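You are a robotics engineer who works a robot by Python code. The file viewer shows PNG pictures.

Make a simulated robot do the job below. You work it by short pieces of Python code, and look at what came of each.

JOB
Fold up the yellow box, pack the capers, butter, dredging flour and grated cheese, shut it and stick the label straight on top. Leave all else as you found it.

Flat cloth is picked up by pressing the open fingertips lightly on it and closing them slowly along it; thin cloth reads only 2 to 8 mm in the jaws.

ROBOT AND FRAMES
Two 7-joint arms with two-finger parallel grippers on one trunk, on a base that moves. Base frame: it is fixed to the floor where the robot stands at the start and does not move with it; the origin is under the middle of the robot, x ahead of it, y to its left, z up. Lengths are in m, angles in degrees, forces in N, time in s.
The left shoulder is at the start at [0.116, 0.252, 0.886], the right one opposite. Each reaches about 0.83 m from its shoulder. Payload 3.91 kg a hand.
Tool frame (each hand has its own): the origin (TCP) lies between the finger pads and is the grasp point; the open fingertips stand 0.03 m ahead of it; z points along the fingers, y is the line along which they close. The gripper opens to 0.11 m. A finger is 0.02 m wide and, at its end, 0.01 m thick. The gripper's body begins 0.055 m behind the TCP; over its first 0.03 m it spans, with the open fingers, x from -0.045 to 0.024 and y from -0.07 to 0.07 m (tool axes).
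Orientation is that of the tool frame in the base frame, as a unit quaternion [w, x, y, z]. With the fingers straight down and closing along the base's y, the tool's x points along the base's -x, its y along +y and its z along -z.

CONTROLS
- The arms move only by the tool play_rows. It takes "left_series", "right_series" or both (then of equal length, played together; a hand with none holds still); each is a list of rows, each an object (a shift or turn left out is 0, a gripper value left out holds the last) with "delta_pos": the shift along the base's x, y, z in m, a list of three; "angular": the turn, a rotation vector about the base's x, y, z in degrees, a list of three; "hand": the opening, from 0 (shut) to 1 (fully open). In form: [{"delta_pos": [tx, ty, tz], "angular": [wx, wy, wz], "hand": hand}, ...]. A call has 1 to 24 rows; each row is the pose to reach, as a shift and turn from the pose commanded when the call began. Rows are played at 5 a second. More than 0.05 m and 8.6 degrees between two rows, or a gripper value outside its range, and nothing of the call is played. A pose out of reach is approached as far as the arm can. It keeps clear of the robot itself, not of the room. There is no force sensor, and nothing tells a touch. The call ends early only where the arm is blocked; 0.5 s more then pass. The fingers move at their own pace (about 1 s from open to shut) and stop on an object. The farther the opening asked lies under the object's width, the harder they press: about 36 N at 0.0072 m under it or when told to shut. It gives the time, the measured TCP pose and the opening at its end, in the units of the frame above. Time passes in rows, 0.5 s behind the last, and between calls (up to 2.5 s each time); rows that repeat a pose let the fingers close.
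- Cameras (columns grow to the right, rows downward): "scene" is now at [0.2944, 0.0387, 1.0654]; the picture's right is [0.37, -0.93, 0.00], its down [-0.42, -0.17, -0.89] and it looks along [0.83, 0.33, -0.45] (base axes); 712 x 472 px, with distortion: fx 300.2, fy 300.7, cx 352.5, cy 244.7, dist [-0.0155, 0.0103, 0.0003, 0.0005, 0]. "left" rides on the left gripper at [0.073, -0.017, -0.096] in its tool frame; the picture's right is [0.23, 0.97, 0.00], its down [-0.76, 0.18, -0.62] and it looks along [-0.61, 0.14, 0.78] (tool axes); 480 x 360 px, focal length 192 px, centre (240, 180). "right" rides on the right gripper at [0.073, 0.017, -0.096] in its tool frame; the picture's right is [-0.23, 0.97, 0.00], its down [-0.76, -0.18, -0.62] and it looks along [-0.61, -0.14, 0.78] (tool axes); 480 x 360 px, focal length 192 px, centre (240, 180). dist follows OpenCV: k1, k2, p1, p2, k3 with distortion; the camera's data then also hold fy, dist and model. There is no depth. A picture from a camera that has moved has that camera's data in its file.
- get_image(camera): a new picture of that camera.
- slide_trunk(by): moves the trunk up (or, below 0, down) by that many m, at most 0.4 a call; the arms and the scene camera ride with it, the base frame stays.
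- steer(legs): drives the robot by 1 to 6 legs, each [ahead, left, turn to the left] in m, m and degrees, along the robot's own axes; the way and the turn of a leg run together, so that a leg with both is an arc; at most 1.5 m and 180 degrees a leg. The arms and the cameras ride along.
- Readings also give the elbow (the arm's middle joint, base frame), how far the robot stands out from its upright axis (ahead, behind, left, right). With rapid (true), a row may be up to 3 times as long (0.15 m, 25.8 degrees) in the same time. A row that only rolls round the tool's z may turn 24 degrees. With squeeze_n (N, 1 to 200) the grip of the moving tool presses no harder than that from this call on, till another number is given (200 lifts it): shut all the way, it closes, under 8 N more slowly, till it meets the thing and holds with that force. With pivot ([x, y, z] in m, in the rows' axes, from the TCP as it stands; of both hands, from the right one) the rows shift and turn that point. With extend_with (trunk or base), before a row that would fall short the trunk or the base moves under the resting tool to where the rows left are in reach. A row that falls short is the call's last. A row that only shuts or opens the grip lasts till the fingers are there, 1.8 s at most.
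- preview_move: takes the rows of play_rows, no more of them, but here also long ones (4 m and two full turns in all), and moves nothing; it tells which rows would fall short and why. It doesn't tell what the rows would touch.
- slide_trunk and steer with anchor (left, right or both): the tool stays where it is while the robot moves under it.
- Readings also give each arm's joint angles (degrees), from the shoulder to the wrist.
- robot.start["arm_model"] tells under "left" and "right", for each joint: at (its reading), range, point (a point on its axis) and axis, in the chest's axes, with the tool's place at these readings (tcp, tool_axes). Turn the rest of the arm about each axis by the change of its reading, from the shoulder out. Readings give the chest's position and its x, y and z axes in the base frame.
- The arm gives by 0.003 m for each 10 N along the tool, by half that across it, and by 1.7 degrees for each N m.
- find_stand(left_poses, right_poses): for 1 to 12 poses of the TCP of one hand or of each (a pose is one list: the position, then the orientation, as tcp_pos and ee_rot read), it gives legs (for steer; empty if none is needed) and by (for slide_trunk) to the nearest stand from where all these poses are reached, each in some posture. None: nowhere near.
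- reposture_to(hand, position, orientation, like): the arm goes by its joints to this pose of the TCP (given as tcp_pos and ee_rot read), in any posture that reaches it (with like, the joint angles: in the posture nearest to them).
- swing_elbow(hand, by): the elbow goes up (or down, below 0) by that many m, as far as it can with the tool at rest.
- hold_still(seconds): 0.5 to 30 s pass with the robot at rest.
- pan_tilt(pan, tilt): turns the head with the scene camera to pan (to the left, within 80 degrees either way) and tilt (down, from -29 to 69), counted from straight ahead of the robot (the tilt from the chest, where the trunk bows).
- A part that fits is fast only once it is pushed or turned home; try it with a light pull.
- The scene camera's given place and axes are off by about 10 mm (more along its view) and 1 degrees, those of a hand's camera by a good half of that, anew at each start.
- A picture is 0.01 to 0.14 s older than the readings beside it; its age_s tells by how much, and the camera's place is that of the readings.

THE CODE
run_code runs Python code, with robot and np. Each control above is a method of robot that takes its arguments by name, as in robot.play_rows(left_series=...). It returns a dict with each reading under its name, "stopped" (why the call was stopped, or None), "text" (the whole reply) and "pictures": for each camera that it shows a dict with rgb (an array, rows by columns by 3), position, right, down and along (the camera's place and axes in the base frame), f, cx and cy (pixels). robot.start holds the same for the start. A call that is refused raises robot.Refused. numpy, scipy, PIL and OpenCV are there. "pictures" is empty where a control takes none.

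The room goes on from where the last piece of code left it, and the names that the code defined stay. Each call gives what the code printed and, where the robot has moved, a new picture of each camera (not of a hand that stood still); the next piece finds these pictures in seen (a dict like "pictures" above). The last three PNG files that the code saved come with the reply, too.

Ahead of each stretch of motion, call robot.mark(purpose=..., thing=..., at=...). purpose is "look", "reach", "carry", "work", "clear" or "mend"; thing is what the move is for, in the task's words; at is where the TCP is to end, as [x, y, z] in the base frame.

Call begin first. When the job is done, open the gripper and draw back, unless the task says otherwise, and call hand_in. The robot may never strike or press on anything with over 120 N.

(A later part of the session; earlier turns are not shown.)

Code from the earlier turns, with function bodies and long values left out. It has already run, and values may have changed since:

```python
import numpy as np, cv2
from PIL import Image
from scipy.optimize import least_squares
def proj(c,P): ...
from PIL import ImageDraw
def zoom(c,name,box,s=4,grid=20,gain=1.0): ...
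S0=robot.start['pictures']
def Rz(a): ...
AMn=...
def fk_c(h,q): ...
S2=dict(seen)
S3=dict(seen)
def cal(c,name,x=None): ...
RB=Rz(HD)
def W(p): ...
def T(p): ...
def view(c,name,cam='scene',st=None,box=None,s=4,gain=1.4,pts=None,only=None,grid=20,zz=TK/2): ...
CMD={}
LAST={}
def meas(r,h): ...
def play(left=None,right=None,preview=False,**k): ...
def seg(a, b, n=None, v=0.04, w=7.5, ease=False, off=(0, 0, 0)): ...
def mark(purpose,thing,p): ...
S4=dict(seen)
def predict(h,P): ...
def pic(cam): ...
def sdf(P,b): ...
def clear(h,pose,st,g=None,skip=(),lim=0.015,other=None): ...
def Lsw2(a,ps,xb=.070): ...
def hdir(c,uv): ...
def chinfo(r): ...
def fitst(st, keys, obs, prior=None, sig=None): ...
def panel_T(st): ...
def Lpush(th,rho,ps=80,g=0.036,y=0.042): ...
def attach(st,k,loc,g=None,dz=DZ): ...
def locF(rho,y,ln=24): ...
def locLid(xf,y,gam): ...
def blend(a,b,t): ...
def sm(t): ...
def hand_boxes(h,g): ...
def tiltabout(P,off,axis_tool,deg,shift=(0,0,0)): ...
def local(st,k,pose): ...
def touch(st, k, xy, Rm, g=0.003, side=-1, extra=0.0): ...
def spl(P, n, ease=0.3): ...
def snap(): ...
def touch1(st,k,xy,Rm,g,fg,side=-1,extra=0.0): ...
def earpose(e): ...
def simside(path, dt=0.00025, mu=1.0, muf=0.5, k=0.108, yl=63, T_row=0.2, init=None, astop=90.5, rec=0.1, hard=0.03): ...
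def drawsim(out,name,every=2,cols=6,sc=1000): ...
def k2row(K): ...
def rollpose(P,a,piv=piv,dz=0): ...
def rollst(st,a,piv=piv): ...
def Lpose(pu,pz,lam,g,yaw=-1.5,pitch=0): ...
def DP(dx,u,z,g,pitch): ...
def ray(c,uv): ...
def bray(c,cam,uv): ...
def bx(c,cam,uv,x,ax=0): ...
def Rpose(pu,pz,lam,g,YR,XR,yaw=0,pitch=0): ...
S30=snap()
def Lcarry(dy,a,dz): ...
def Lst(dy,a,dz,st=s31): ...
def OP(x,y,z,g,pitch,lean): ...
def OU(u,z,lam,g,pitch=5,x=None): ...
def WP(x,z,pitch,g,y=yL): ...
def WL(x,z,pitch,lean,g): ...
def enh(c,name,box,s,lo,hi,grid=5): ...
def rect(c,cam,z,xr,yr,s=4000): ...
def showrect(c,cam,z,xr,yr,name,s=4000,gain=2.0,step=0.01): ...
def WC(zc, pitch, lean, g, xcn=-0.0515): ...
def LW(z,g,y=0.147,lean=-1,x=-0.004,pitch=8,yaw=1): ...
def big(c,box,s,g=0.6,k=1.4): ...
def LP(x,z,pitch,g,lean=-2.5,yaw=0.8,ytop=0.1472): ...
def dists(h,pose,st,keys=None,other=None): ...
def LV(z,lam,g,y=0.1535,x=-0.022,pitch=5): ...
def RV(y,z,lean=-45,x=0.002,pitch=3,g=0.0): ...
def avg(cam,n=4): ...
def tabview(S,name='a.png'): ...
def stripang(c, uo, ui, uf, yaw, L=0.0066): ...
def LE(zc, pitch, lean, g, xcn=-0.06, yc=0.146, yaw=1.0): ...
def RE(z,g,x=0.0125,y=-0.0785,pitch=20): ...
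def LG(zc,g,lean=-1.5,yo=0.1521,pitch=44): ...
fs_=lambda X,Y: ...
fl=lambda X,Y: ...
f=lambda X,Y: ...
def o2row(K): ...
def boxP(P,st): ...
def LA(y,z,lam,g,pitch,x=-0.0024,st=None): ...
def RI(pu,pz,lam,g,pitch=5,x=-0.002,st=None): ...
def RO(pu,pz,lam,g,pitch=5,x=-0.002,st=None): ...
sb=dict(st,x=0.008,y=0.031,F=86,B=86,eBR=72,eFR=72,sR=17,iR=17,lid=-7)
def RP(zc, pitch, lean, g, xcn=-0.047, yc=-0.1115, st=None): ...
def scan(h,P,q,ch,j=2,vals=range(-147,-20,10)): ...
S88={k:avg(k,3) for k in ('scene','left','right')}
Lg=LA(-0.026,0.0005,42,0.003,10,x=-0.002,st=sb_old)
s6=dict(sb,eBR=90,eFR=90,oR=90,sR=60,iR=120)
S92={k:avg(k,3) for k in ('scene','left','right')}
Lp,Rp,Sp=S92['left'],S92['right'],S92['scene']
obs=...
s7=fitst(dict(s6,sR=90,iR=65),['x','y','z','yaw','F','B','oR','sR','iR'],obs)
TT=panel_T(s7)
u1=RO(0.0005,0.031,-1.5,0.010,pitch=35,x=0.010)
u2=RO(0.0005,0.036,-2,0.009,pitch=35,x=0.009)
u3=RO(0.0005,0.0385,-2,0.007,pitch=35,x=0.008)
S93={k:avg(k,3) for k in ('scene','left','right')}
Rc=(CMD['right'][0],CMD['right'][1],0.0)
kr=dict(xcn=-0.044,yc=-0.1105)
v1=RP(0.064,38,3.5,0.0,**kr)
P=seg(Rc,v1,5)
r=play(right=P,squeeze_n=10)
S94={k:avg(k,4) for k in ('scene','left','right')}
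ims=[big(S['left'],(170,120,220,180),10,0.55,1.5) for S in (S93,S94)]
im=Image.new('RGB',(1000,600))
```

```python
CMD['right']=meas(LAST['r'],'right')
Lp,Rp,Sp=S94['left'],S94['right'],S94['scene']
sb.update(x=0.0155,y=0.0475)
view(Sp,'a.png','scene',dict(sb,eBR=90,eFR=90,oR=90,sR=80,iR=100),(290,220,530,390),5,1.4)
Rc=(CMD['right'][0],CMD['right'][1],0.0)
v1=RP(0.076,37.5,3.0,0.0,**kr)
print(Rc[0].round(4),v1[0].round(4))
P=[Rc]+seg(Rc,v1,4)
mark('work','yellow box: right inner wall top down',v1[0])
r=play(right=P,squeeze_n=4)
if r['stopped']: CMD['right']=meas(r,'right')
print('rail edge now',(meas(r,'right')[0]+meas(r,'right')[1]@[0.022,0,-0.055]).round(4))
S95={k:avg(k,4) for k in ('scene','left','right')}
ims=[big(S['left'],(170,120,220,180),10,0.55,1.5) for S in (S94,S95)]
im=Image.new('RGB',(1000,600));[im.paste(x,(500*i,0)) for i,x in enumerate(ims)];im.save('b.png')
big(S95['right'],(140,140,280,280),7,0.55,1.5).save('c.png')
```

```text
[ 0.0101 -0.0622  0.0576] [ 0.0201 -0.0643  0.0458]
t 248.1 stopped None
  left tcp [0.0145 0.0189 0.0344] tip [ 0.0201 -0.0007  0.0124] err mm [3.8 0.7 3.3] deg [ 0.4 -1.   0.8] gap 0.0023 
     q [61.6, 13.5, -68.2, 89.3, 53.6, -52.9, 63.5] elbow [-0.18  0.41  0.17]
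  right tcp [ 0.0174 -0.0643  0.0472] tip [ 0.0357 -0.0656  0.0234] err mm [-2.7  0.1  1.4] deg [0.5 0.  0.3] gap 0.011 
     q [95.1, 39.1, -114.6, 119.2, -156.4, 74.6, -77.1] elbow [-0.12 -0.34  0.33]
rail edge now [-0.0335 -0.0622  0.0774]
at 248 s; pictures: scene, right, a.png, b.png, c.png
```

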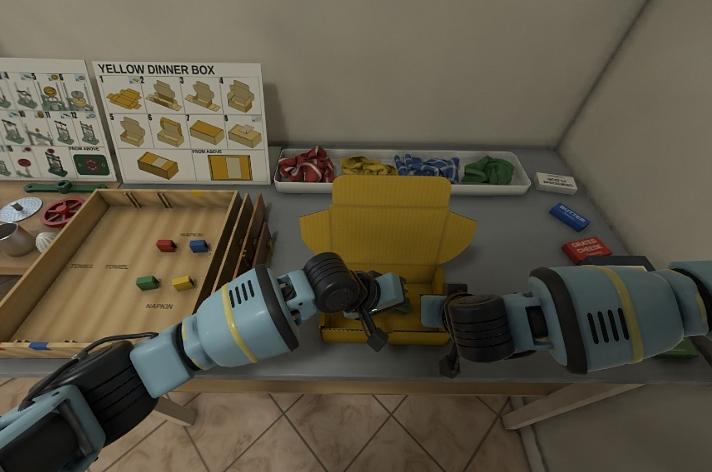

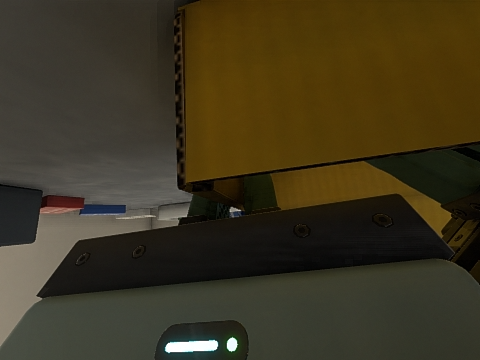

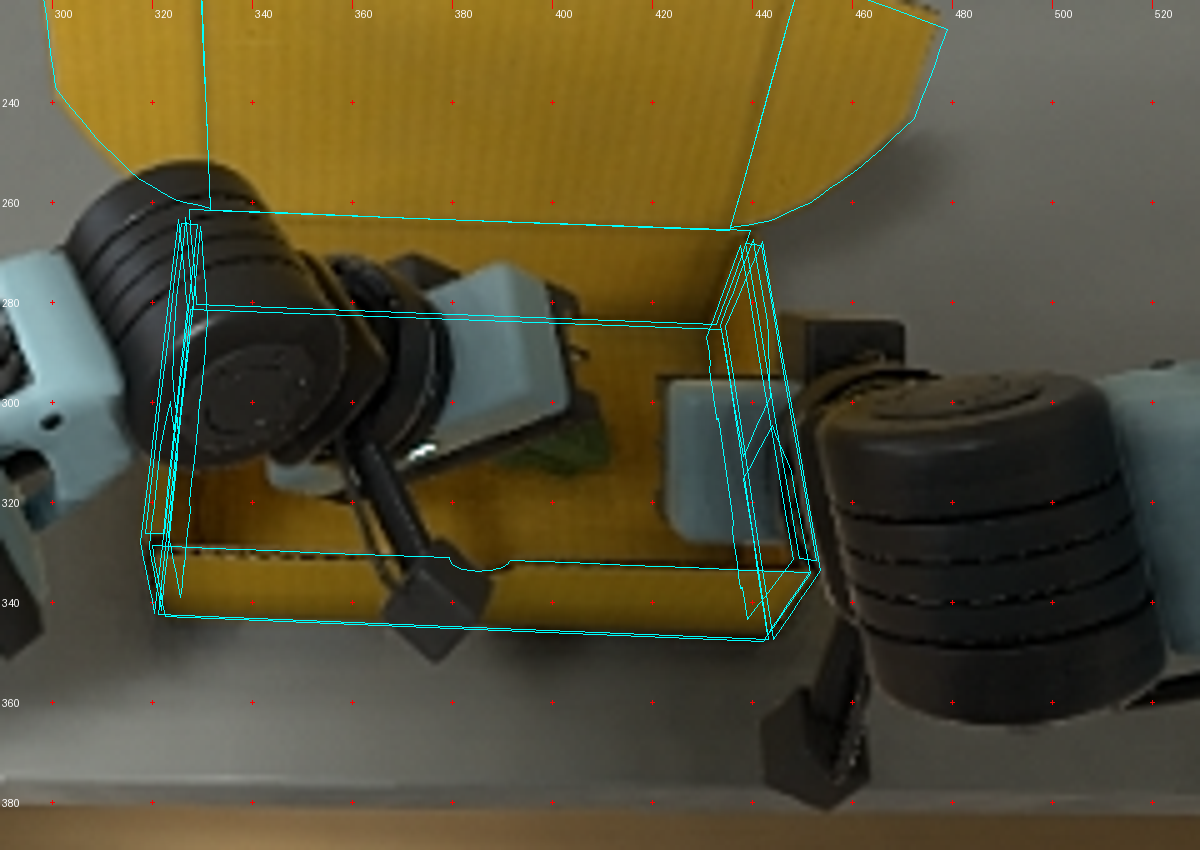

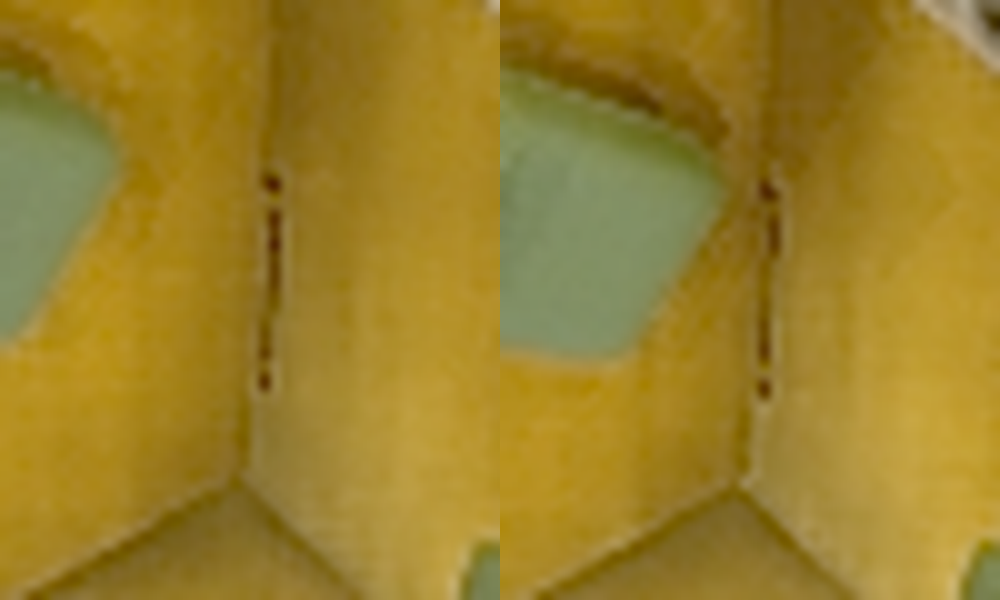

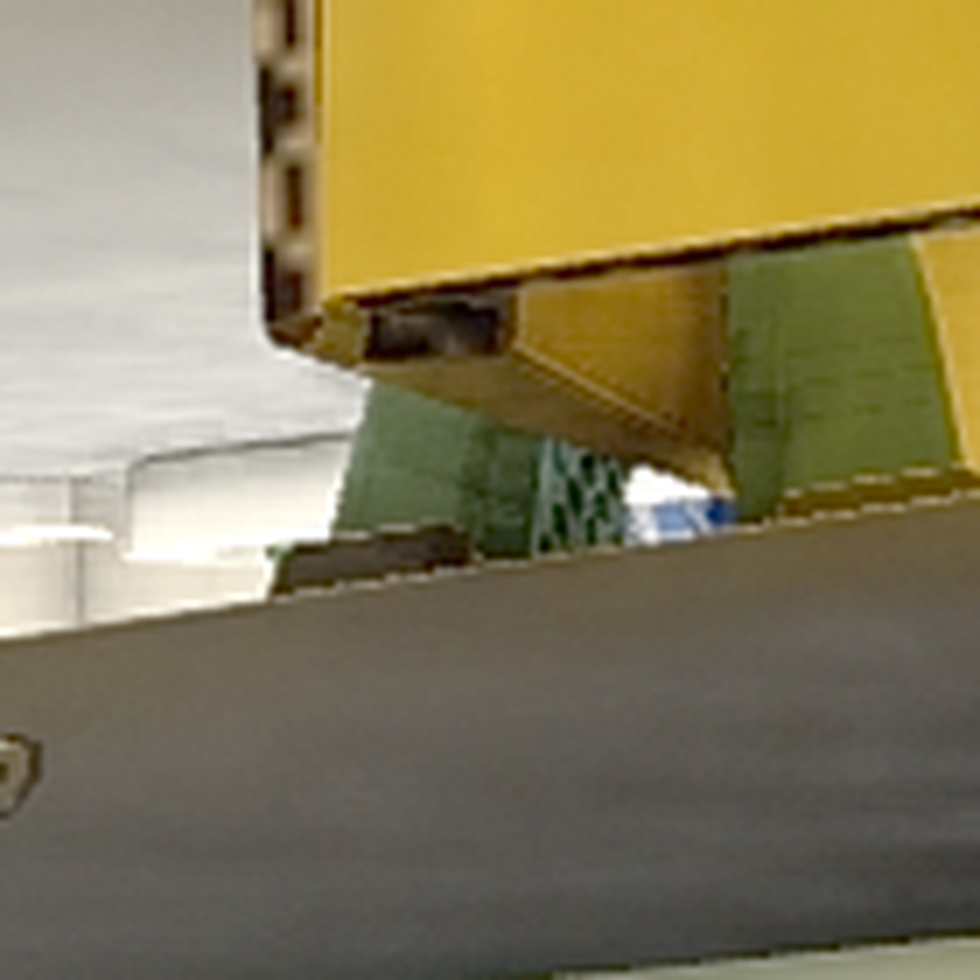

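```python
v2=RP(0.058,38,3.0,0.0,**kr)
P=seg(v1,v2,5)
mark('work','yellow box: right inner wall top down',v2[0])
r=play(right=P,squeeze_n=4)
if r['stopped']: CMD['right']=meas(r,'right')
print('rail edge now',(meas(r,'right')[0]+meas(r,'right')[1]@[0.022,0,-0.055]).round(4))
S96={k:avg(k,4) for k in ('scene','left','right')}
ims=[big(S['left'],(170,120,220,180),10,0.55,1.5) for S in (S95,S96)]
im=Image.new('RGB',(1000,600));[im.paste(x,(500*i,0)) for i,x in enumerate(ims)];im.save('b.png')
big(S96['right'],(140,160,280,280),7,0.55,1.5).save('c.png')
```

```text
t 249.4 stopped None
  left tcp [0.0142 0.0189 0.0344] tip [ 0.0198 -0.0007  0.0124] err mm [3.5 0.7 3.3] deg [ 0.4 -1.   0.8] gap 0.0023 
     q [61.5, 13.5, -68.2, 89.1, 53.6, -52.8, 63.4] elbow [-0.18  0.41  0.17]
  right tcp [ 0.0189 -0.0661  0.0376] tip [ 0.0368 -0.0674  0.0136] err mm [-1.4 -0.8  9.3] deg [0.6 1.2 0.2] gap 0.0117 
     q [94.2, 38.8, -114.7, 117.6, -156.3, 73.3, -77.4] elbow [-0.12 -0.33  0.32]
rail edge now [-0.0316 -0.064   0.0685]
at 250 s; pictures: scene, right, b.png, c.png
```

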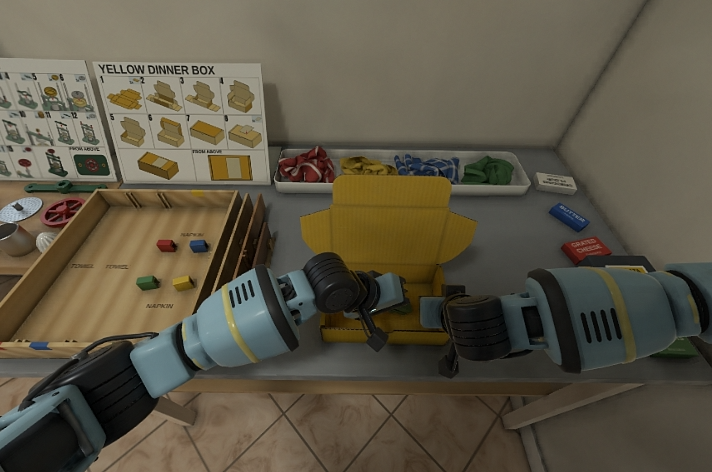

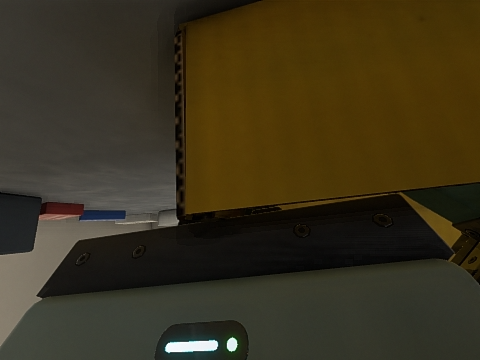

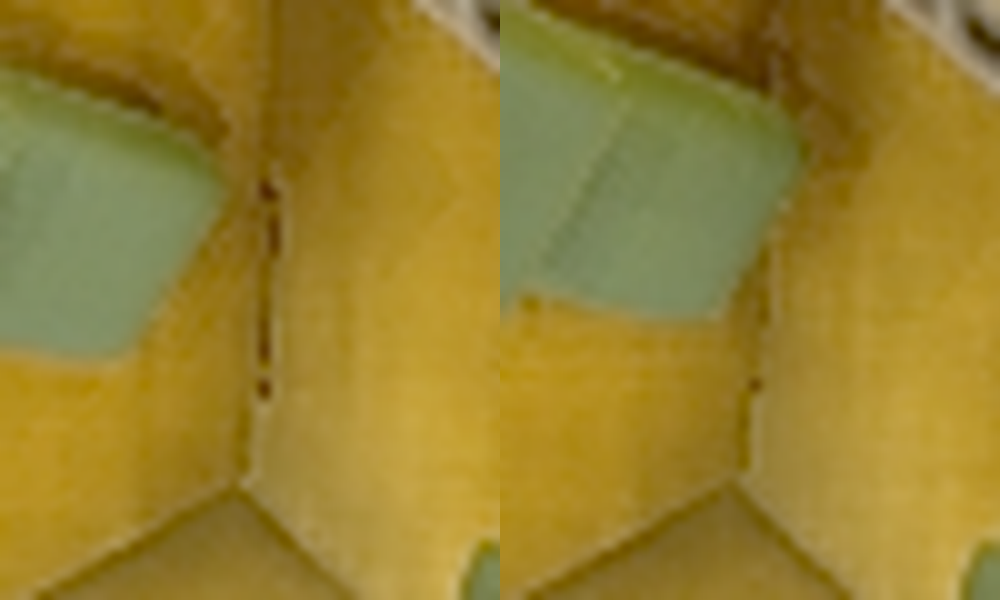

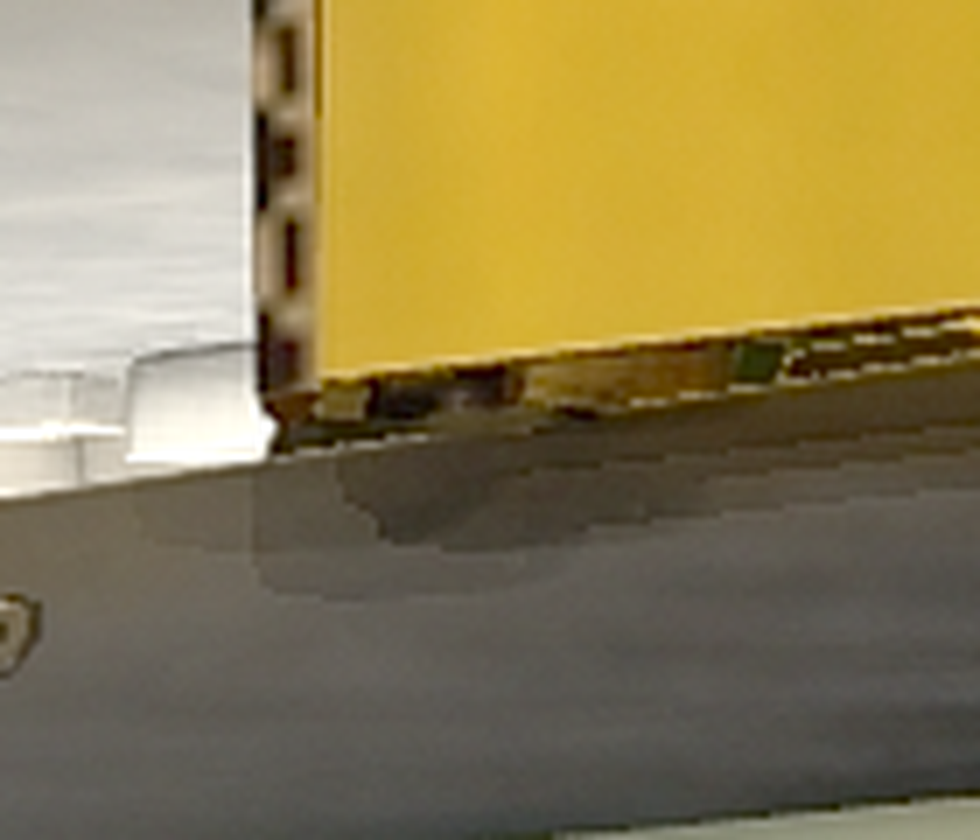

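```python
zoom(S88['scene'],'a.png',(520,160,712,370),6,grid=20,gain=1.4)
for n in ('S0','S1','S2','S3','S4','S5','S6','S7'):
    S=globals()[n]
    print(n,[(k,T(S[k]['position']).round(2),(RB.T@S[k]['along']).round(2)) for k in S])
big(S3['scene'],(0,0,712,472),1.8,0.7,1.2).save('b.png')
big(S4['scene'],(0,0,712,472),1.8,0.7,1.2).save('c.png')
```

```text
S0 [('scene', array([-0.42,  0.1 ,  0.27]), array([ 0.89, -0.03, -0.45])), ('right', array([-0.39, -0.06,  0.29]), array([ 0.5 , -0.37, -0.78])), ('left', array([-0.35,  0.27,  0.34]), array([ 0.61, -0.11, -0.78]))]
Traceback (most recent call last):
  File "code235", line 4, in <module>
    print(n,[(k,T(S[k]['position']).round(2),(RB.T@S[k]['along']).round(2)) for k in S])
                  ~~~~^^^^^^^^^^^^
IndexError: only integers, slices (`:`), ellipsis (`...`), numpy.newaxis (`None`) and integer or boolean arrays are valid indices
at 250 s; pictures: a.png
```

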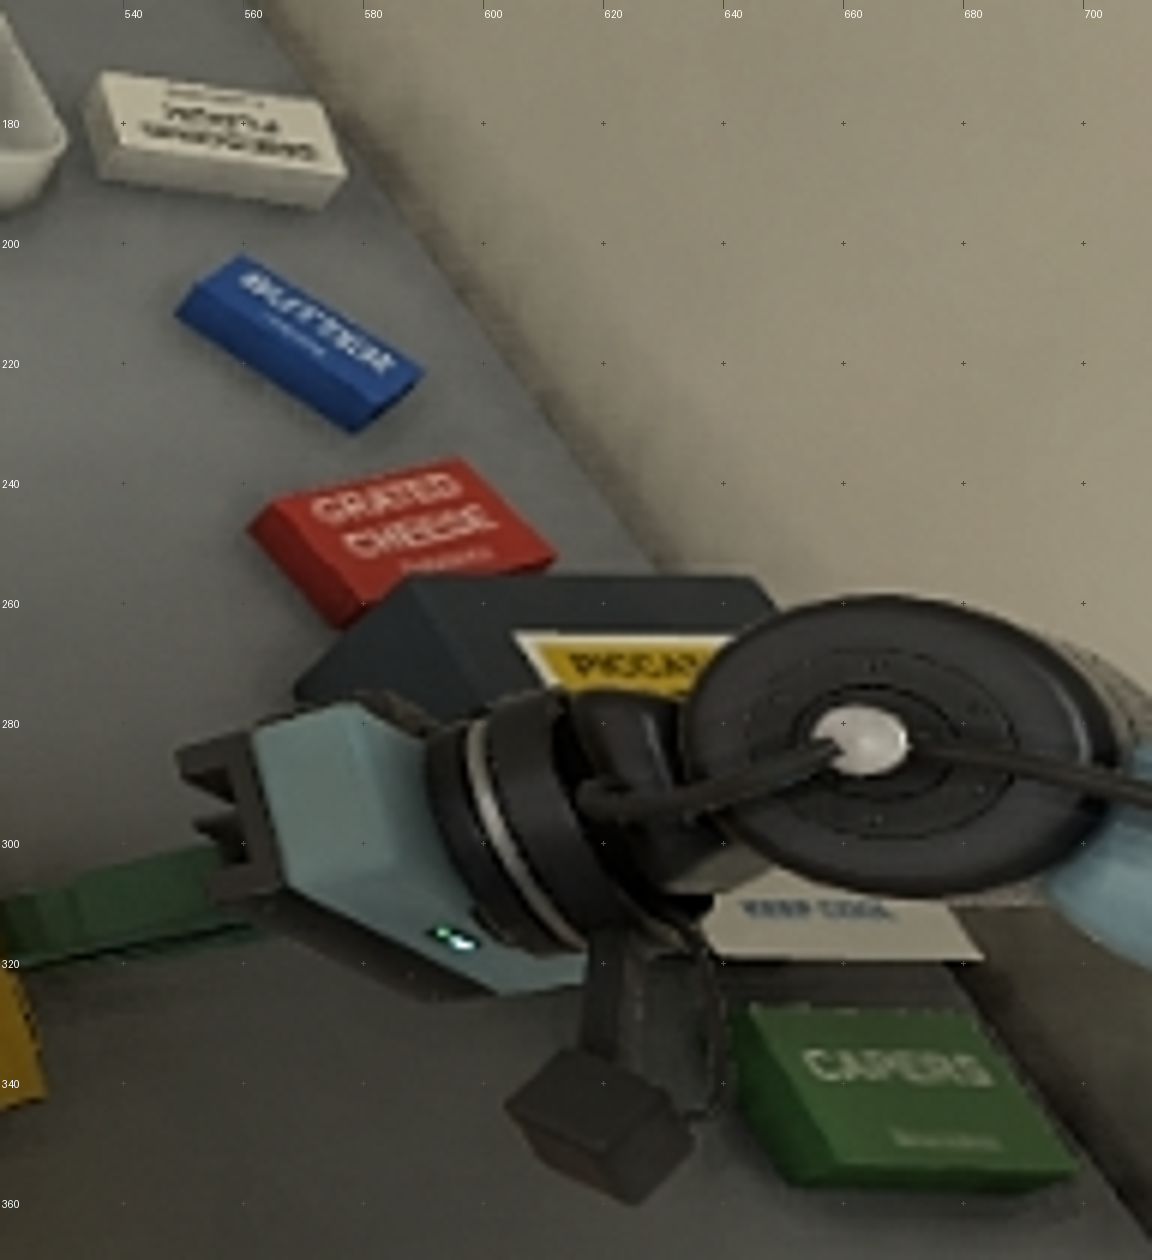

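```python
G=np.array([[-0.035,-0.465,0.02],[0.19,-0.44,0.02],[0.31,-0.46,0.02],[0.45,-0.49,0.02]])
for i in range(0,97):
    S=globals().get(f'S{i}')
    if not isinstance(S,dict): continue
    for k in ('scene','right'):
        if k not in S or not isinstance(S[k],dict): continue
        c=cal(S[k],k);h,w=S[k]['rgb'].shape[:2];uv=proj(c,W(G));d=(W(G)-c['position'])@c['along']
        vis=[(0<u<w and 0<v<h and dd>0) for (u,v),dd in zip(uv,d)]
        if (k=='right' and any(vis) and i<34) or (k=='scene' and i<13): print(i,k,T(c['position']).round(2),np.array(vis,int),uv.round().astype(int).tolist())
big(S3['scene'],(0,0,712,472),1.8,0.7,1.2).save('b.png')
big(S4['scene'],(0,0,712,472),1.8,0.7,1.2).save('c.png')
```

```text
0 scene [-0.39  0.1   0.27] [1 1 1 1] [[712, 270], [586, 214], [559, 196], [538, 181]]
0 right [-0.39 -0.06  0.29] [1 1 1 1] [[201, 264], [253, 289], [266, 301], [278, 313]]
2 scene [-0.49  0.07  0.53] [1 1 1 1] [[407, 274], [352, 243], [337, 228], [324, 212]]
2 right [-0.39 -0.06  0.54] [1 1 1 1] [[211, 201], [250, 228], [261, 242], [270, 257]]
3 scene [-0.22  0.02  0.49] [1 1 1 1] [[656, 344], [576, 236], [561, 197], [550, 161]]
3 right [-0.06 -0.08  0.54] [1 1 1 1] [[86, 75], [143, 152], [155, 182], [164, 209]]
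4 scene [-0.26  0.02  0.56] [1 1 1 1] [[611, 339], [550, 244], [539, 208], [532, 174]]
4 right [-0.05 -0.08  0.6 ] [1 1 1 1] [[100, 71], [150, 143], [160, 172], [169, 199]]
5 scene [-0.26  0.02  0.56] [1 1 1 1] [[610, 338], [549, 244], [539, 208], [531, 174]]
6 scene [-0.26  0.02  0.56] [1 1 1 1] [[610, 338], [549, 244], [539, 208], [531, 174]]
7 scene [-0.26  0.02  0.56] [1 1 1 1] [[610, 338], [549, 244], [539, 208], [531, 175]]
8 scene [-0.26  0.02  0.56] [1 1 1 1] [[611, 338], [550, 244], [539, 208], [531, 174]]
8 right [ 0.09 -0.25  0.18] [0 1 1 0] [[-992, 528], [116, 353], [206, 360], [261, 368]]
9 scene [-0.26  0.02  0.56] [1 1 1 1] [[611, 338], [550, 244], [539, 208], [531, 174]]
9 right [ 0.09 -0.25  0.18] [0 1 1 0] [[-992, 528], [116, 353], [206, 360], [261, 368]]
10 scene [-0.26  0.11  0.56] [1 1 1 1] [[657, 338], [586, 244], [572, 208], [561, 175]]
10 right [-0.01 -0.04  0.13] [0 0 1 1] [[-346, 161], [-2, 287], [56, 315], [96, 336]]
11 scene [-0.26  0.11  0.56] [1 1 1 1] [[657, 338], [586, 244], [572, 208], [561, 174]]
11 right [-0.01 -0.04  0.13] [0 0 1 1] [[-347, 160], [-2, 287], [56, 315], [95, 336]]
12 scene [-0.26  0.11  0.56] [1 1 1 1] [[657, 338], [587, 244], [572, 208], [561, 174]]
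18 right [-0.01 -0.2   0.23] [0 1 1 1] [[-113, 41], [43, 248], [62, 304], [73, 349]]
19 right [-0.09 -0.16  0.11] [0 1 1 1] [[-161, 188], [103, 261], [138, 276], [160, 287]]
20 right [-0.09 -0.15  0.11] [0 1 1 1] [[-159, 190], [104, 261], [140, 275], [162, 286]]
21 right [-0.09 -0.15  0.11] [0 1 1 1] [[-159, 190], [104, 261], [140, 275], [162, 286]]
22 right [-0.09 -0.15  0.11] [0 1 1 1] [[-150, 194], [109, 260], [144, 274], [166, 284]]
23 right [-0.09 -0.15  0.11] [0 1 1 1] [[-156, 194], [107, 261], [142, 274], [164, 284]]
24 right [-0.09 -0.17  0.11] [0 1 1 1] [[-266, 278], [97, 297], [137, 305], [161, 311]]
25 right [-0.09 -0.15  0.11] [0 1 1 1] [[-152, 193], [109, 260], [143, 274], [165, 284]]
26 right [-0.09 -0.15  0.11] [0 1 1 1] [[-155, 191], [107, 259], [142, 273], [164, 284]]
27 right [-0.09 -0.15  0.11] [0 1 1 1] [[-155, 191], [107, 259], [142, 273], [165, 283]]
28 right [-0.09 -0.15  0.11] [0 1 1 1] [[-157, 194], [106, 260], [141, 274], [164, 284]]
29 right [-0.09 -0.15  0.11] [0 1 1 1] [[-154, 193], [108, 260], [143, 274], [165, 284]]
30 right [-0.08 -0.2   0.23] [0 1 1 1] [[-54, 158], [121, 251], [148, 277], [167, 299]]
31 right [-0.08 -0.2   0.23] [0 1 1 1] [[-53, 158], [121, 251], [148, 277], [167, 298]]
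at 250 s; pictures: b.png, c.png
```

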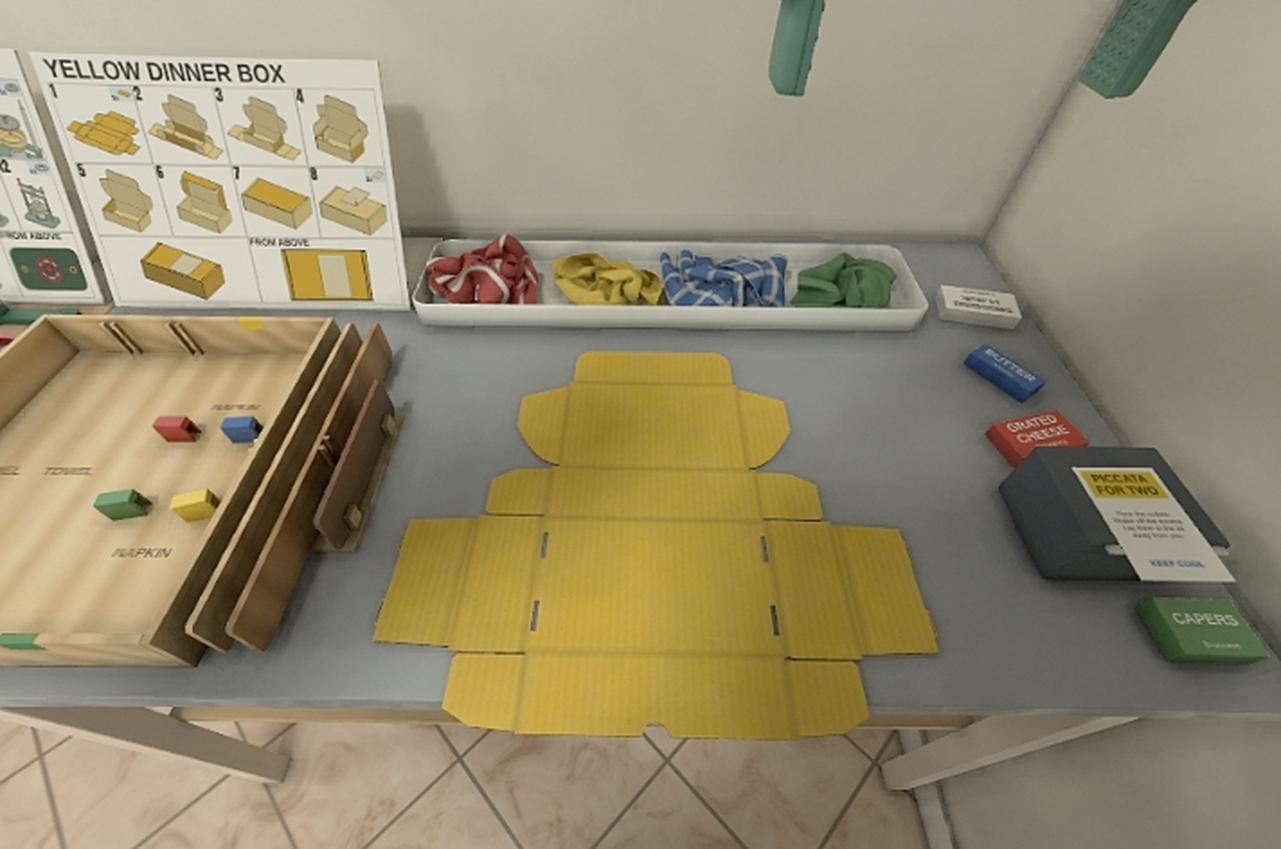

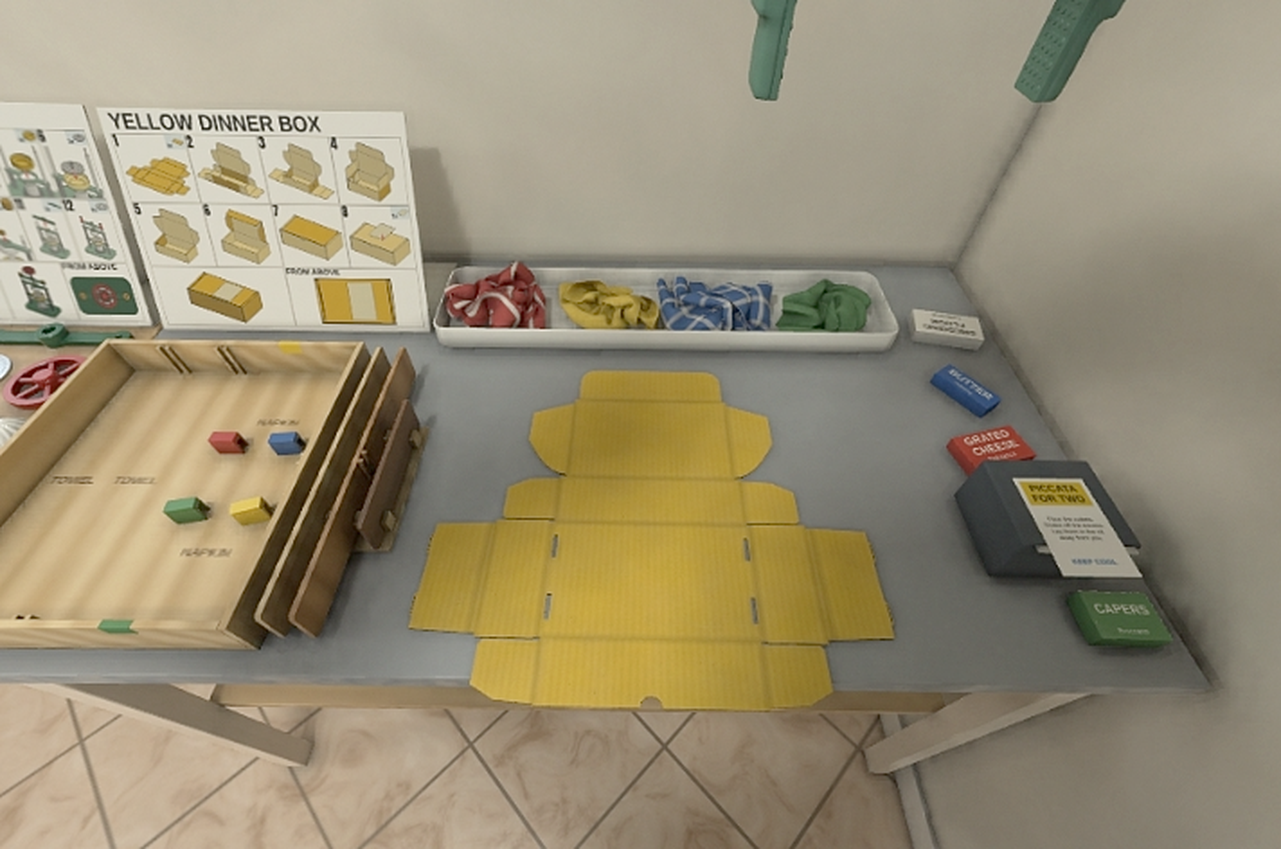

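```python
def cub(g,z0=0.001):
    x,y,yaw,a,b,h=g;Rm=Rz(yaw)
    return {(i,j,k):Rm@np.array([i*a/2,j*b/2,0])+[x,y,z0+k*h] for i in(-1,1) for j in(-1,1) for k in(0,1)}
def fitcub(g0,obs):
    def res(g):
        C=cub(g);return np.concatenate([proj(cal(c,cam),W(C[k]))[0]-uv for c,cam,k,uv in obs])
    so=least_squares(res,g0,x_scale=[.001,.001,1,.001,.001,.001]);print(so.x.round(4),so.fun.round(1).tolist());return so.x
def drawcub(c,cam,gs,box,s,gam=0.6,k=1.4):
    im=big(c,box,s,gam,k);d=ImageDraw.Draw(im);cc=cal(c,cam);f=lambda uv:((uv[0]-box[0]+.5)*s,(uv[1]-box[1]+.5)*s)
    for g in gs:
        C=cub(g[:6],g[6] if len(g)>6 else 0.001)
        for a in C:
            for b in C:
                if a<b and sum(x!=y for x,y in zip(a,b))==1:
                    L=W(np.array([C[a],C[b]]))
                    if ((L-cc['position'])@cc['along']).min()>0.01: d.line([f(u) for u in proj(cc,L)],fill=(0,255,255))
    return im
Z=lambda X,Y:(520+X/6-0.5,160+Y/6-0.5);c=S88['scene']
O_=lambda L:[(c,'scene',k,Z(*uv)) for k,uv in L]
GD={}
GD['flour']=fitcub([0.45,-0.49,0,0.06,0.09,0.025],O_([((1,1,1),(103,71)),((1,-1,1),(317,98)),((-1,-1,1),(347,176)),((-1,1,1),(117,147)),((-1,1,0),(101,180)),((-1,-1,0),(322,210)),((1,1,0),(85,105))]))
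GD['butter']=fitcub([0.31,-0.46,-50,0.03,0.09,0.02],O_([((1,1,1),(243,254)),((1,-1,1),(425,372)),((-1,-1,1),(387,400)),((-1,1,1),(207,277)),((-1,1,0),(176,312)),((-1,-1,0),(355,435))]))
GD['cheese']=fitcub([0.19,-0.44,10,0.06,0.08,0.02],O_([((1,1,1),(277,497)),((1,-1,1),(460,457)),((-1,-1,1),(557,556)),((1,1,0),(247,530)),((-1,1,0),(337,630))]))
GD['capers']=fitcub([-0.035,-0.465,0,0.06,0.07,0.02],O_([((1,1,1),(749,1006)),((1,-1,1),(975,1012)),((-1,-1,1),(1078,1173)),((-1,1,1),(828,1168)),((-1,1,0),(790,1186)),((-1,-1,0),(1030,1192)),((1,1,0),(715,1030))]))
drawcub(S3['scene'],'scene',GD.values(),(510,150,712,380),5).save('a.png')
drawcub(S3['right'],'right',GD.values(),(50,40,210,230),6).save('b.png')
drawcub(S30['right'],'right',GD.values(),(0,170,200,320),6).save('c.png')
```

```text
[  0.4231  -0.4642 -11.3608   0.0571   0.0981   0.0199] [-0.2, -0.0, 0.0, 0.4, -0.0, 0.2, 0.8, -0.2, -0.0, -0.2, -0.1, 0.1, -0.5, -0.2]
[  0.2874  -0.4462 -56.6595   0.0274   0.0841   0.0223] [-0.0, -0.1, 0.1, 0.2, 0.0, -0.2, -0.4, -0.1, 0.3, 0.2, -0.1, -0.0]
[ 0.1795 -0.4393 15.2874  0.0507  0.0856  0.0205] [-0.0, -0.0, -0.1, 0.1, 0.1, -0.1, 0.2, -0.1, -0.1, 0.1]
[-0.039  -0.4886 -1.6302  0.0485  0.0698  0.0162] [-0.8, 0.4, -0.6, 1.4, 0.3, 0.4, 1.5, -1.1, 0.7, -1.1, 0.1, 0.1, -1.5, -0.2]
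at 250 s; pictures: a.png, b.png, c.png
```

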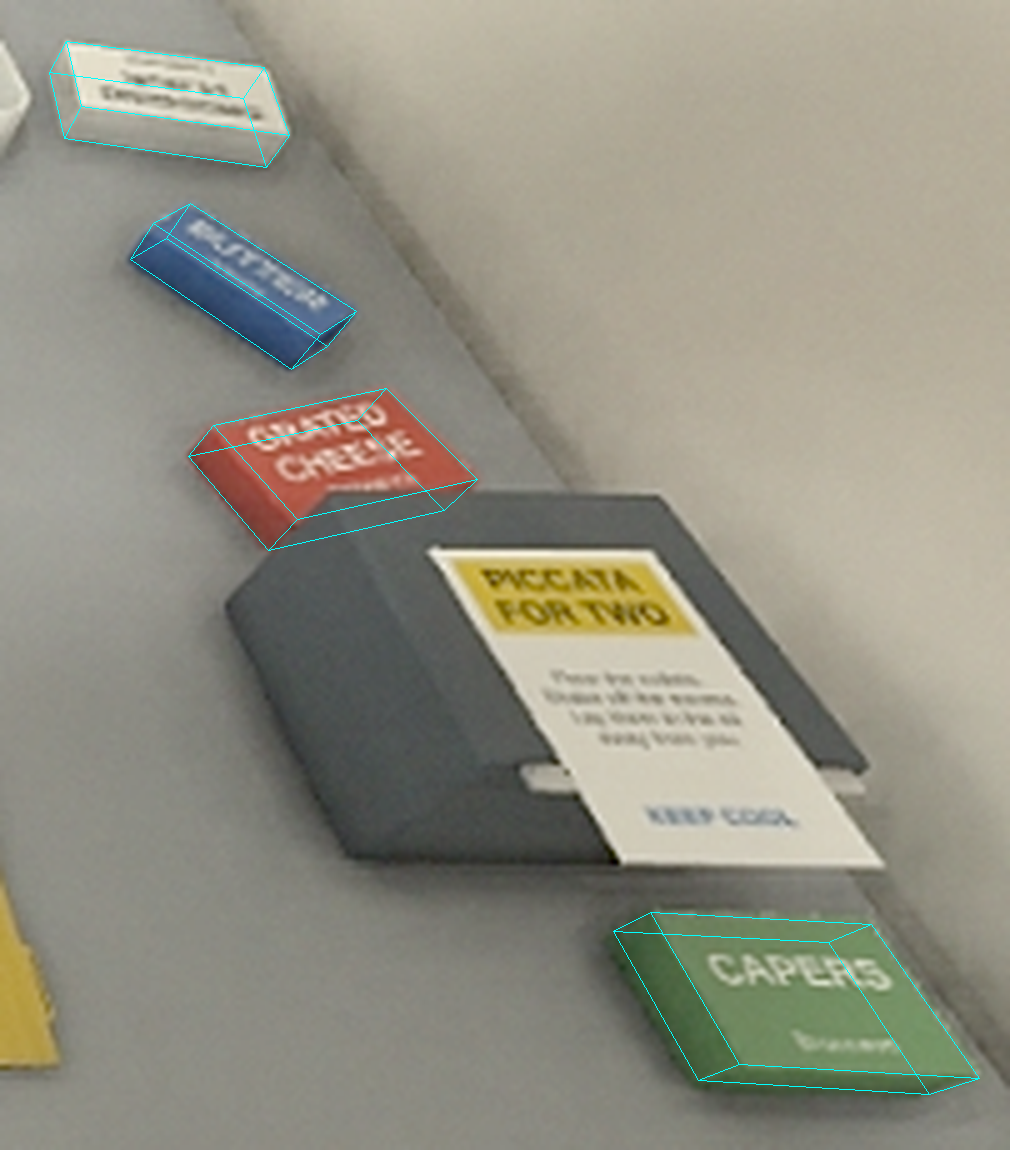

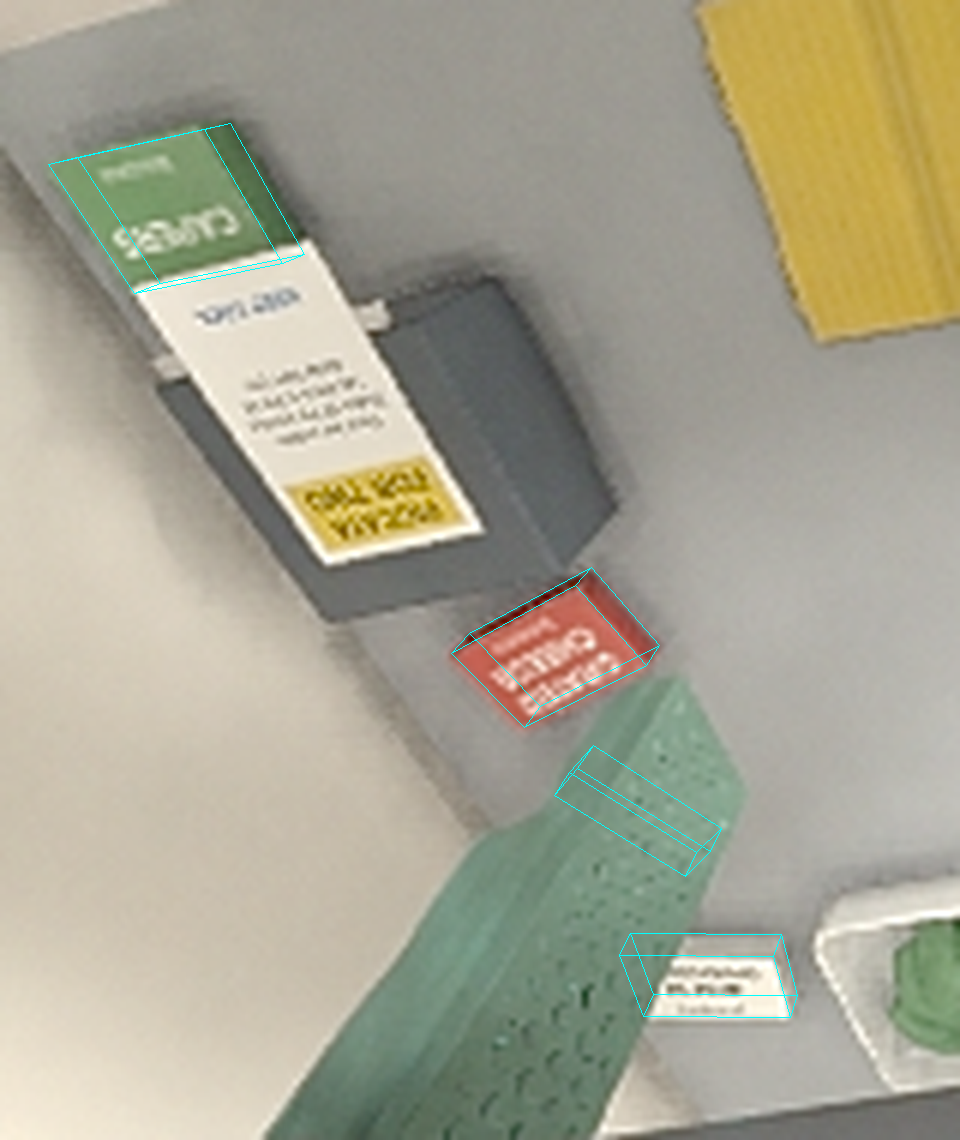

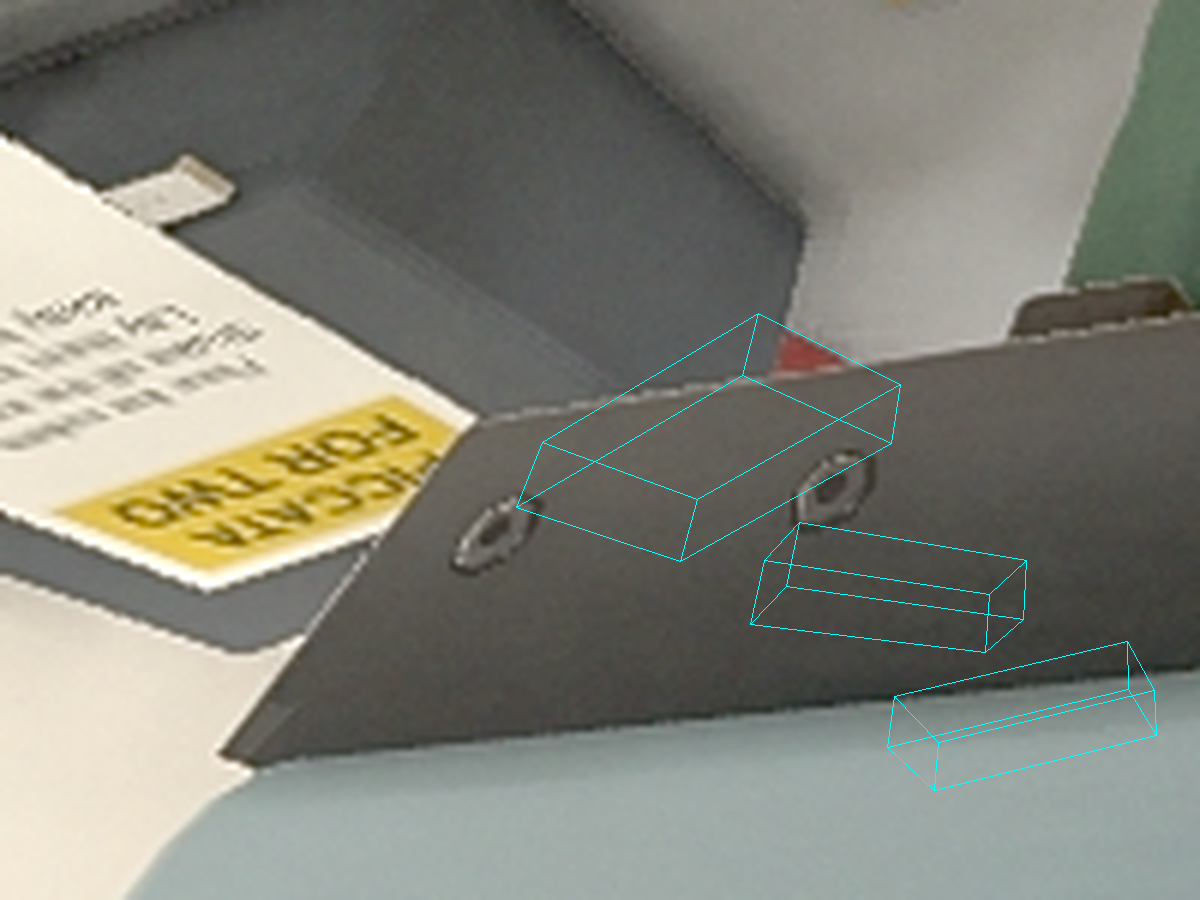

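```python
m=AMn['right'];q=np.array(LAST['r']['right_joint angles']);t,Rt,P_,A_=fk_c('right',q)
print(P_.round(3),t.round(3))
q2=q.copy();q2[3]=5;t,Rt,P2,A_=fk_c('right',q2);print('stretch',[np.linalg.norm(P2[i]-P2[1]).round(3) for i in range(7)],np.linalg.norm(t-P2[5]).round(3))
zoom(S3['scene'],'a.png',(440,120,712,472),3.4,grid=20,gain=1.4)
zoom(S0['scene'],'b.png',(0,0,712,472),1.8,grid=40,gain=1.4)
zoom(S2['scene'],'c.png',(0,0,712,472),1.8,grid=40,gain=1.4)
```

```text
[[ 0.02  -0.182  0.   ]
 [ 0.02  -0.252  0.   ]
 [ 0.098 -0.315  0.006]
 [ 0.297 -0.439  0.008]
 [ 0.342 -0.356 -0.031]
 [ 0.378 -0.164 -0.106]
 [ 0.423 -0.168 -0.137]] [ 0.534 -0.176 -0.214]
stretch [np.float64(0.07), np.float64(0.0), np.float64(0.1), np.float64(0.334), np.float64(0.433), np.float64(0.642), np.float64(0.662)] 0.19
at 250 s; pictures: a.png, b.png, c.png
```

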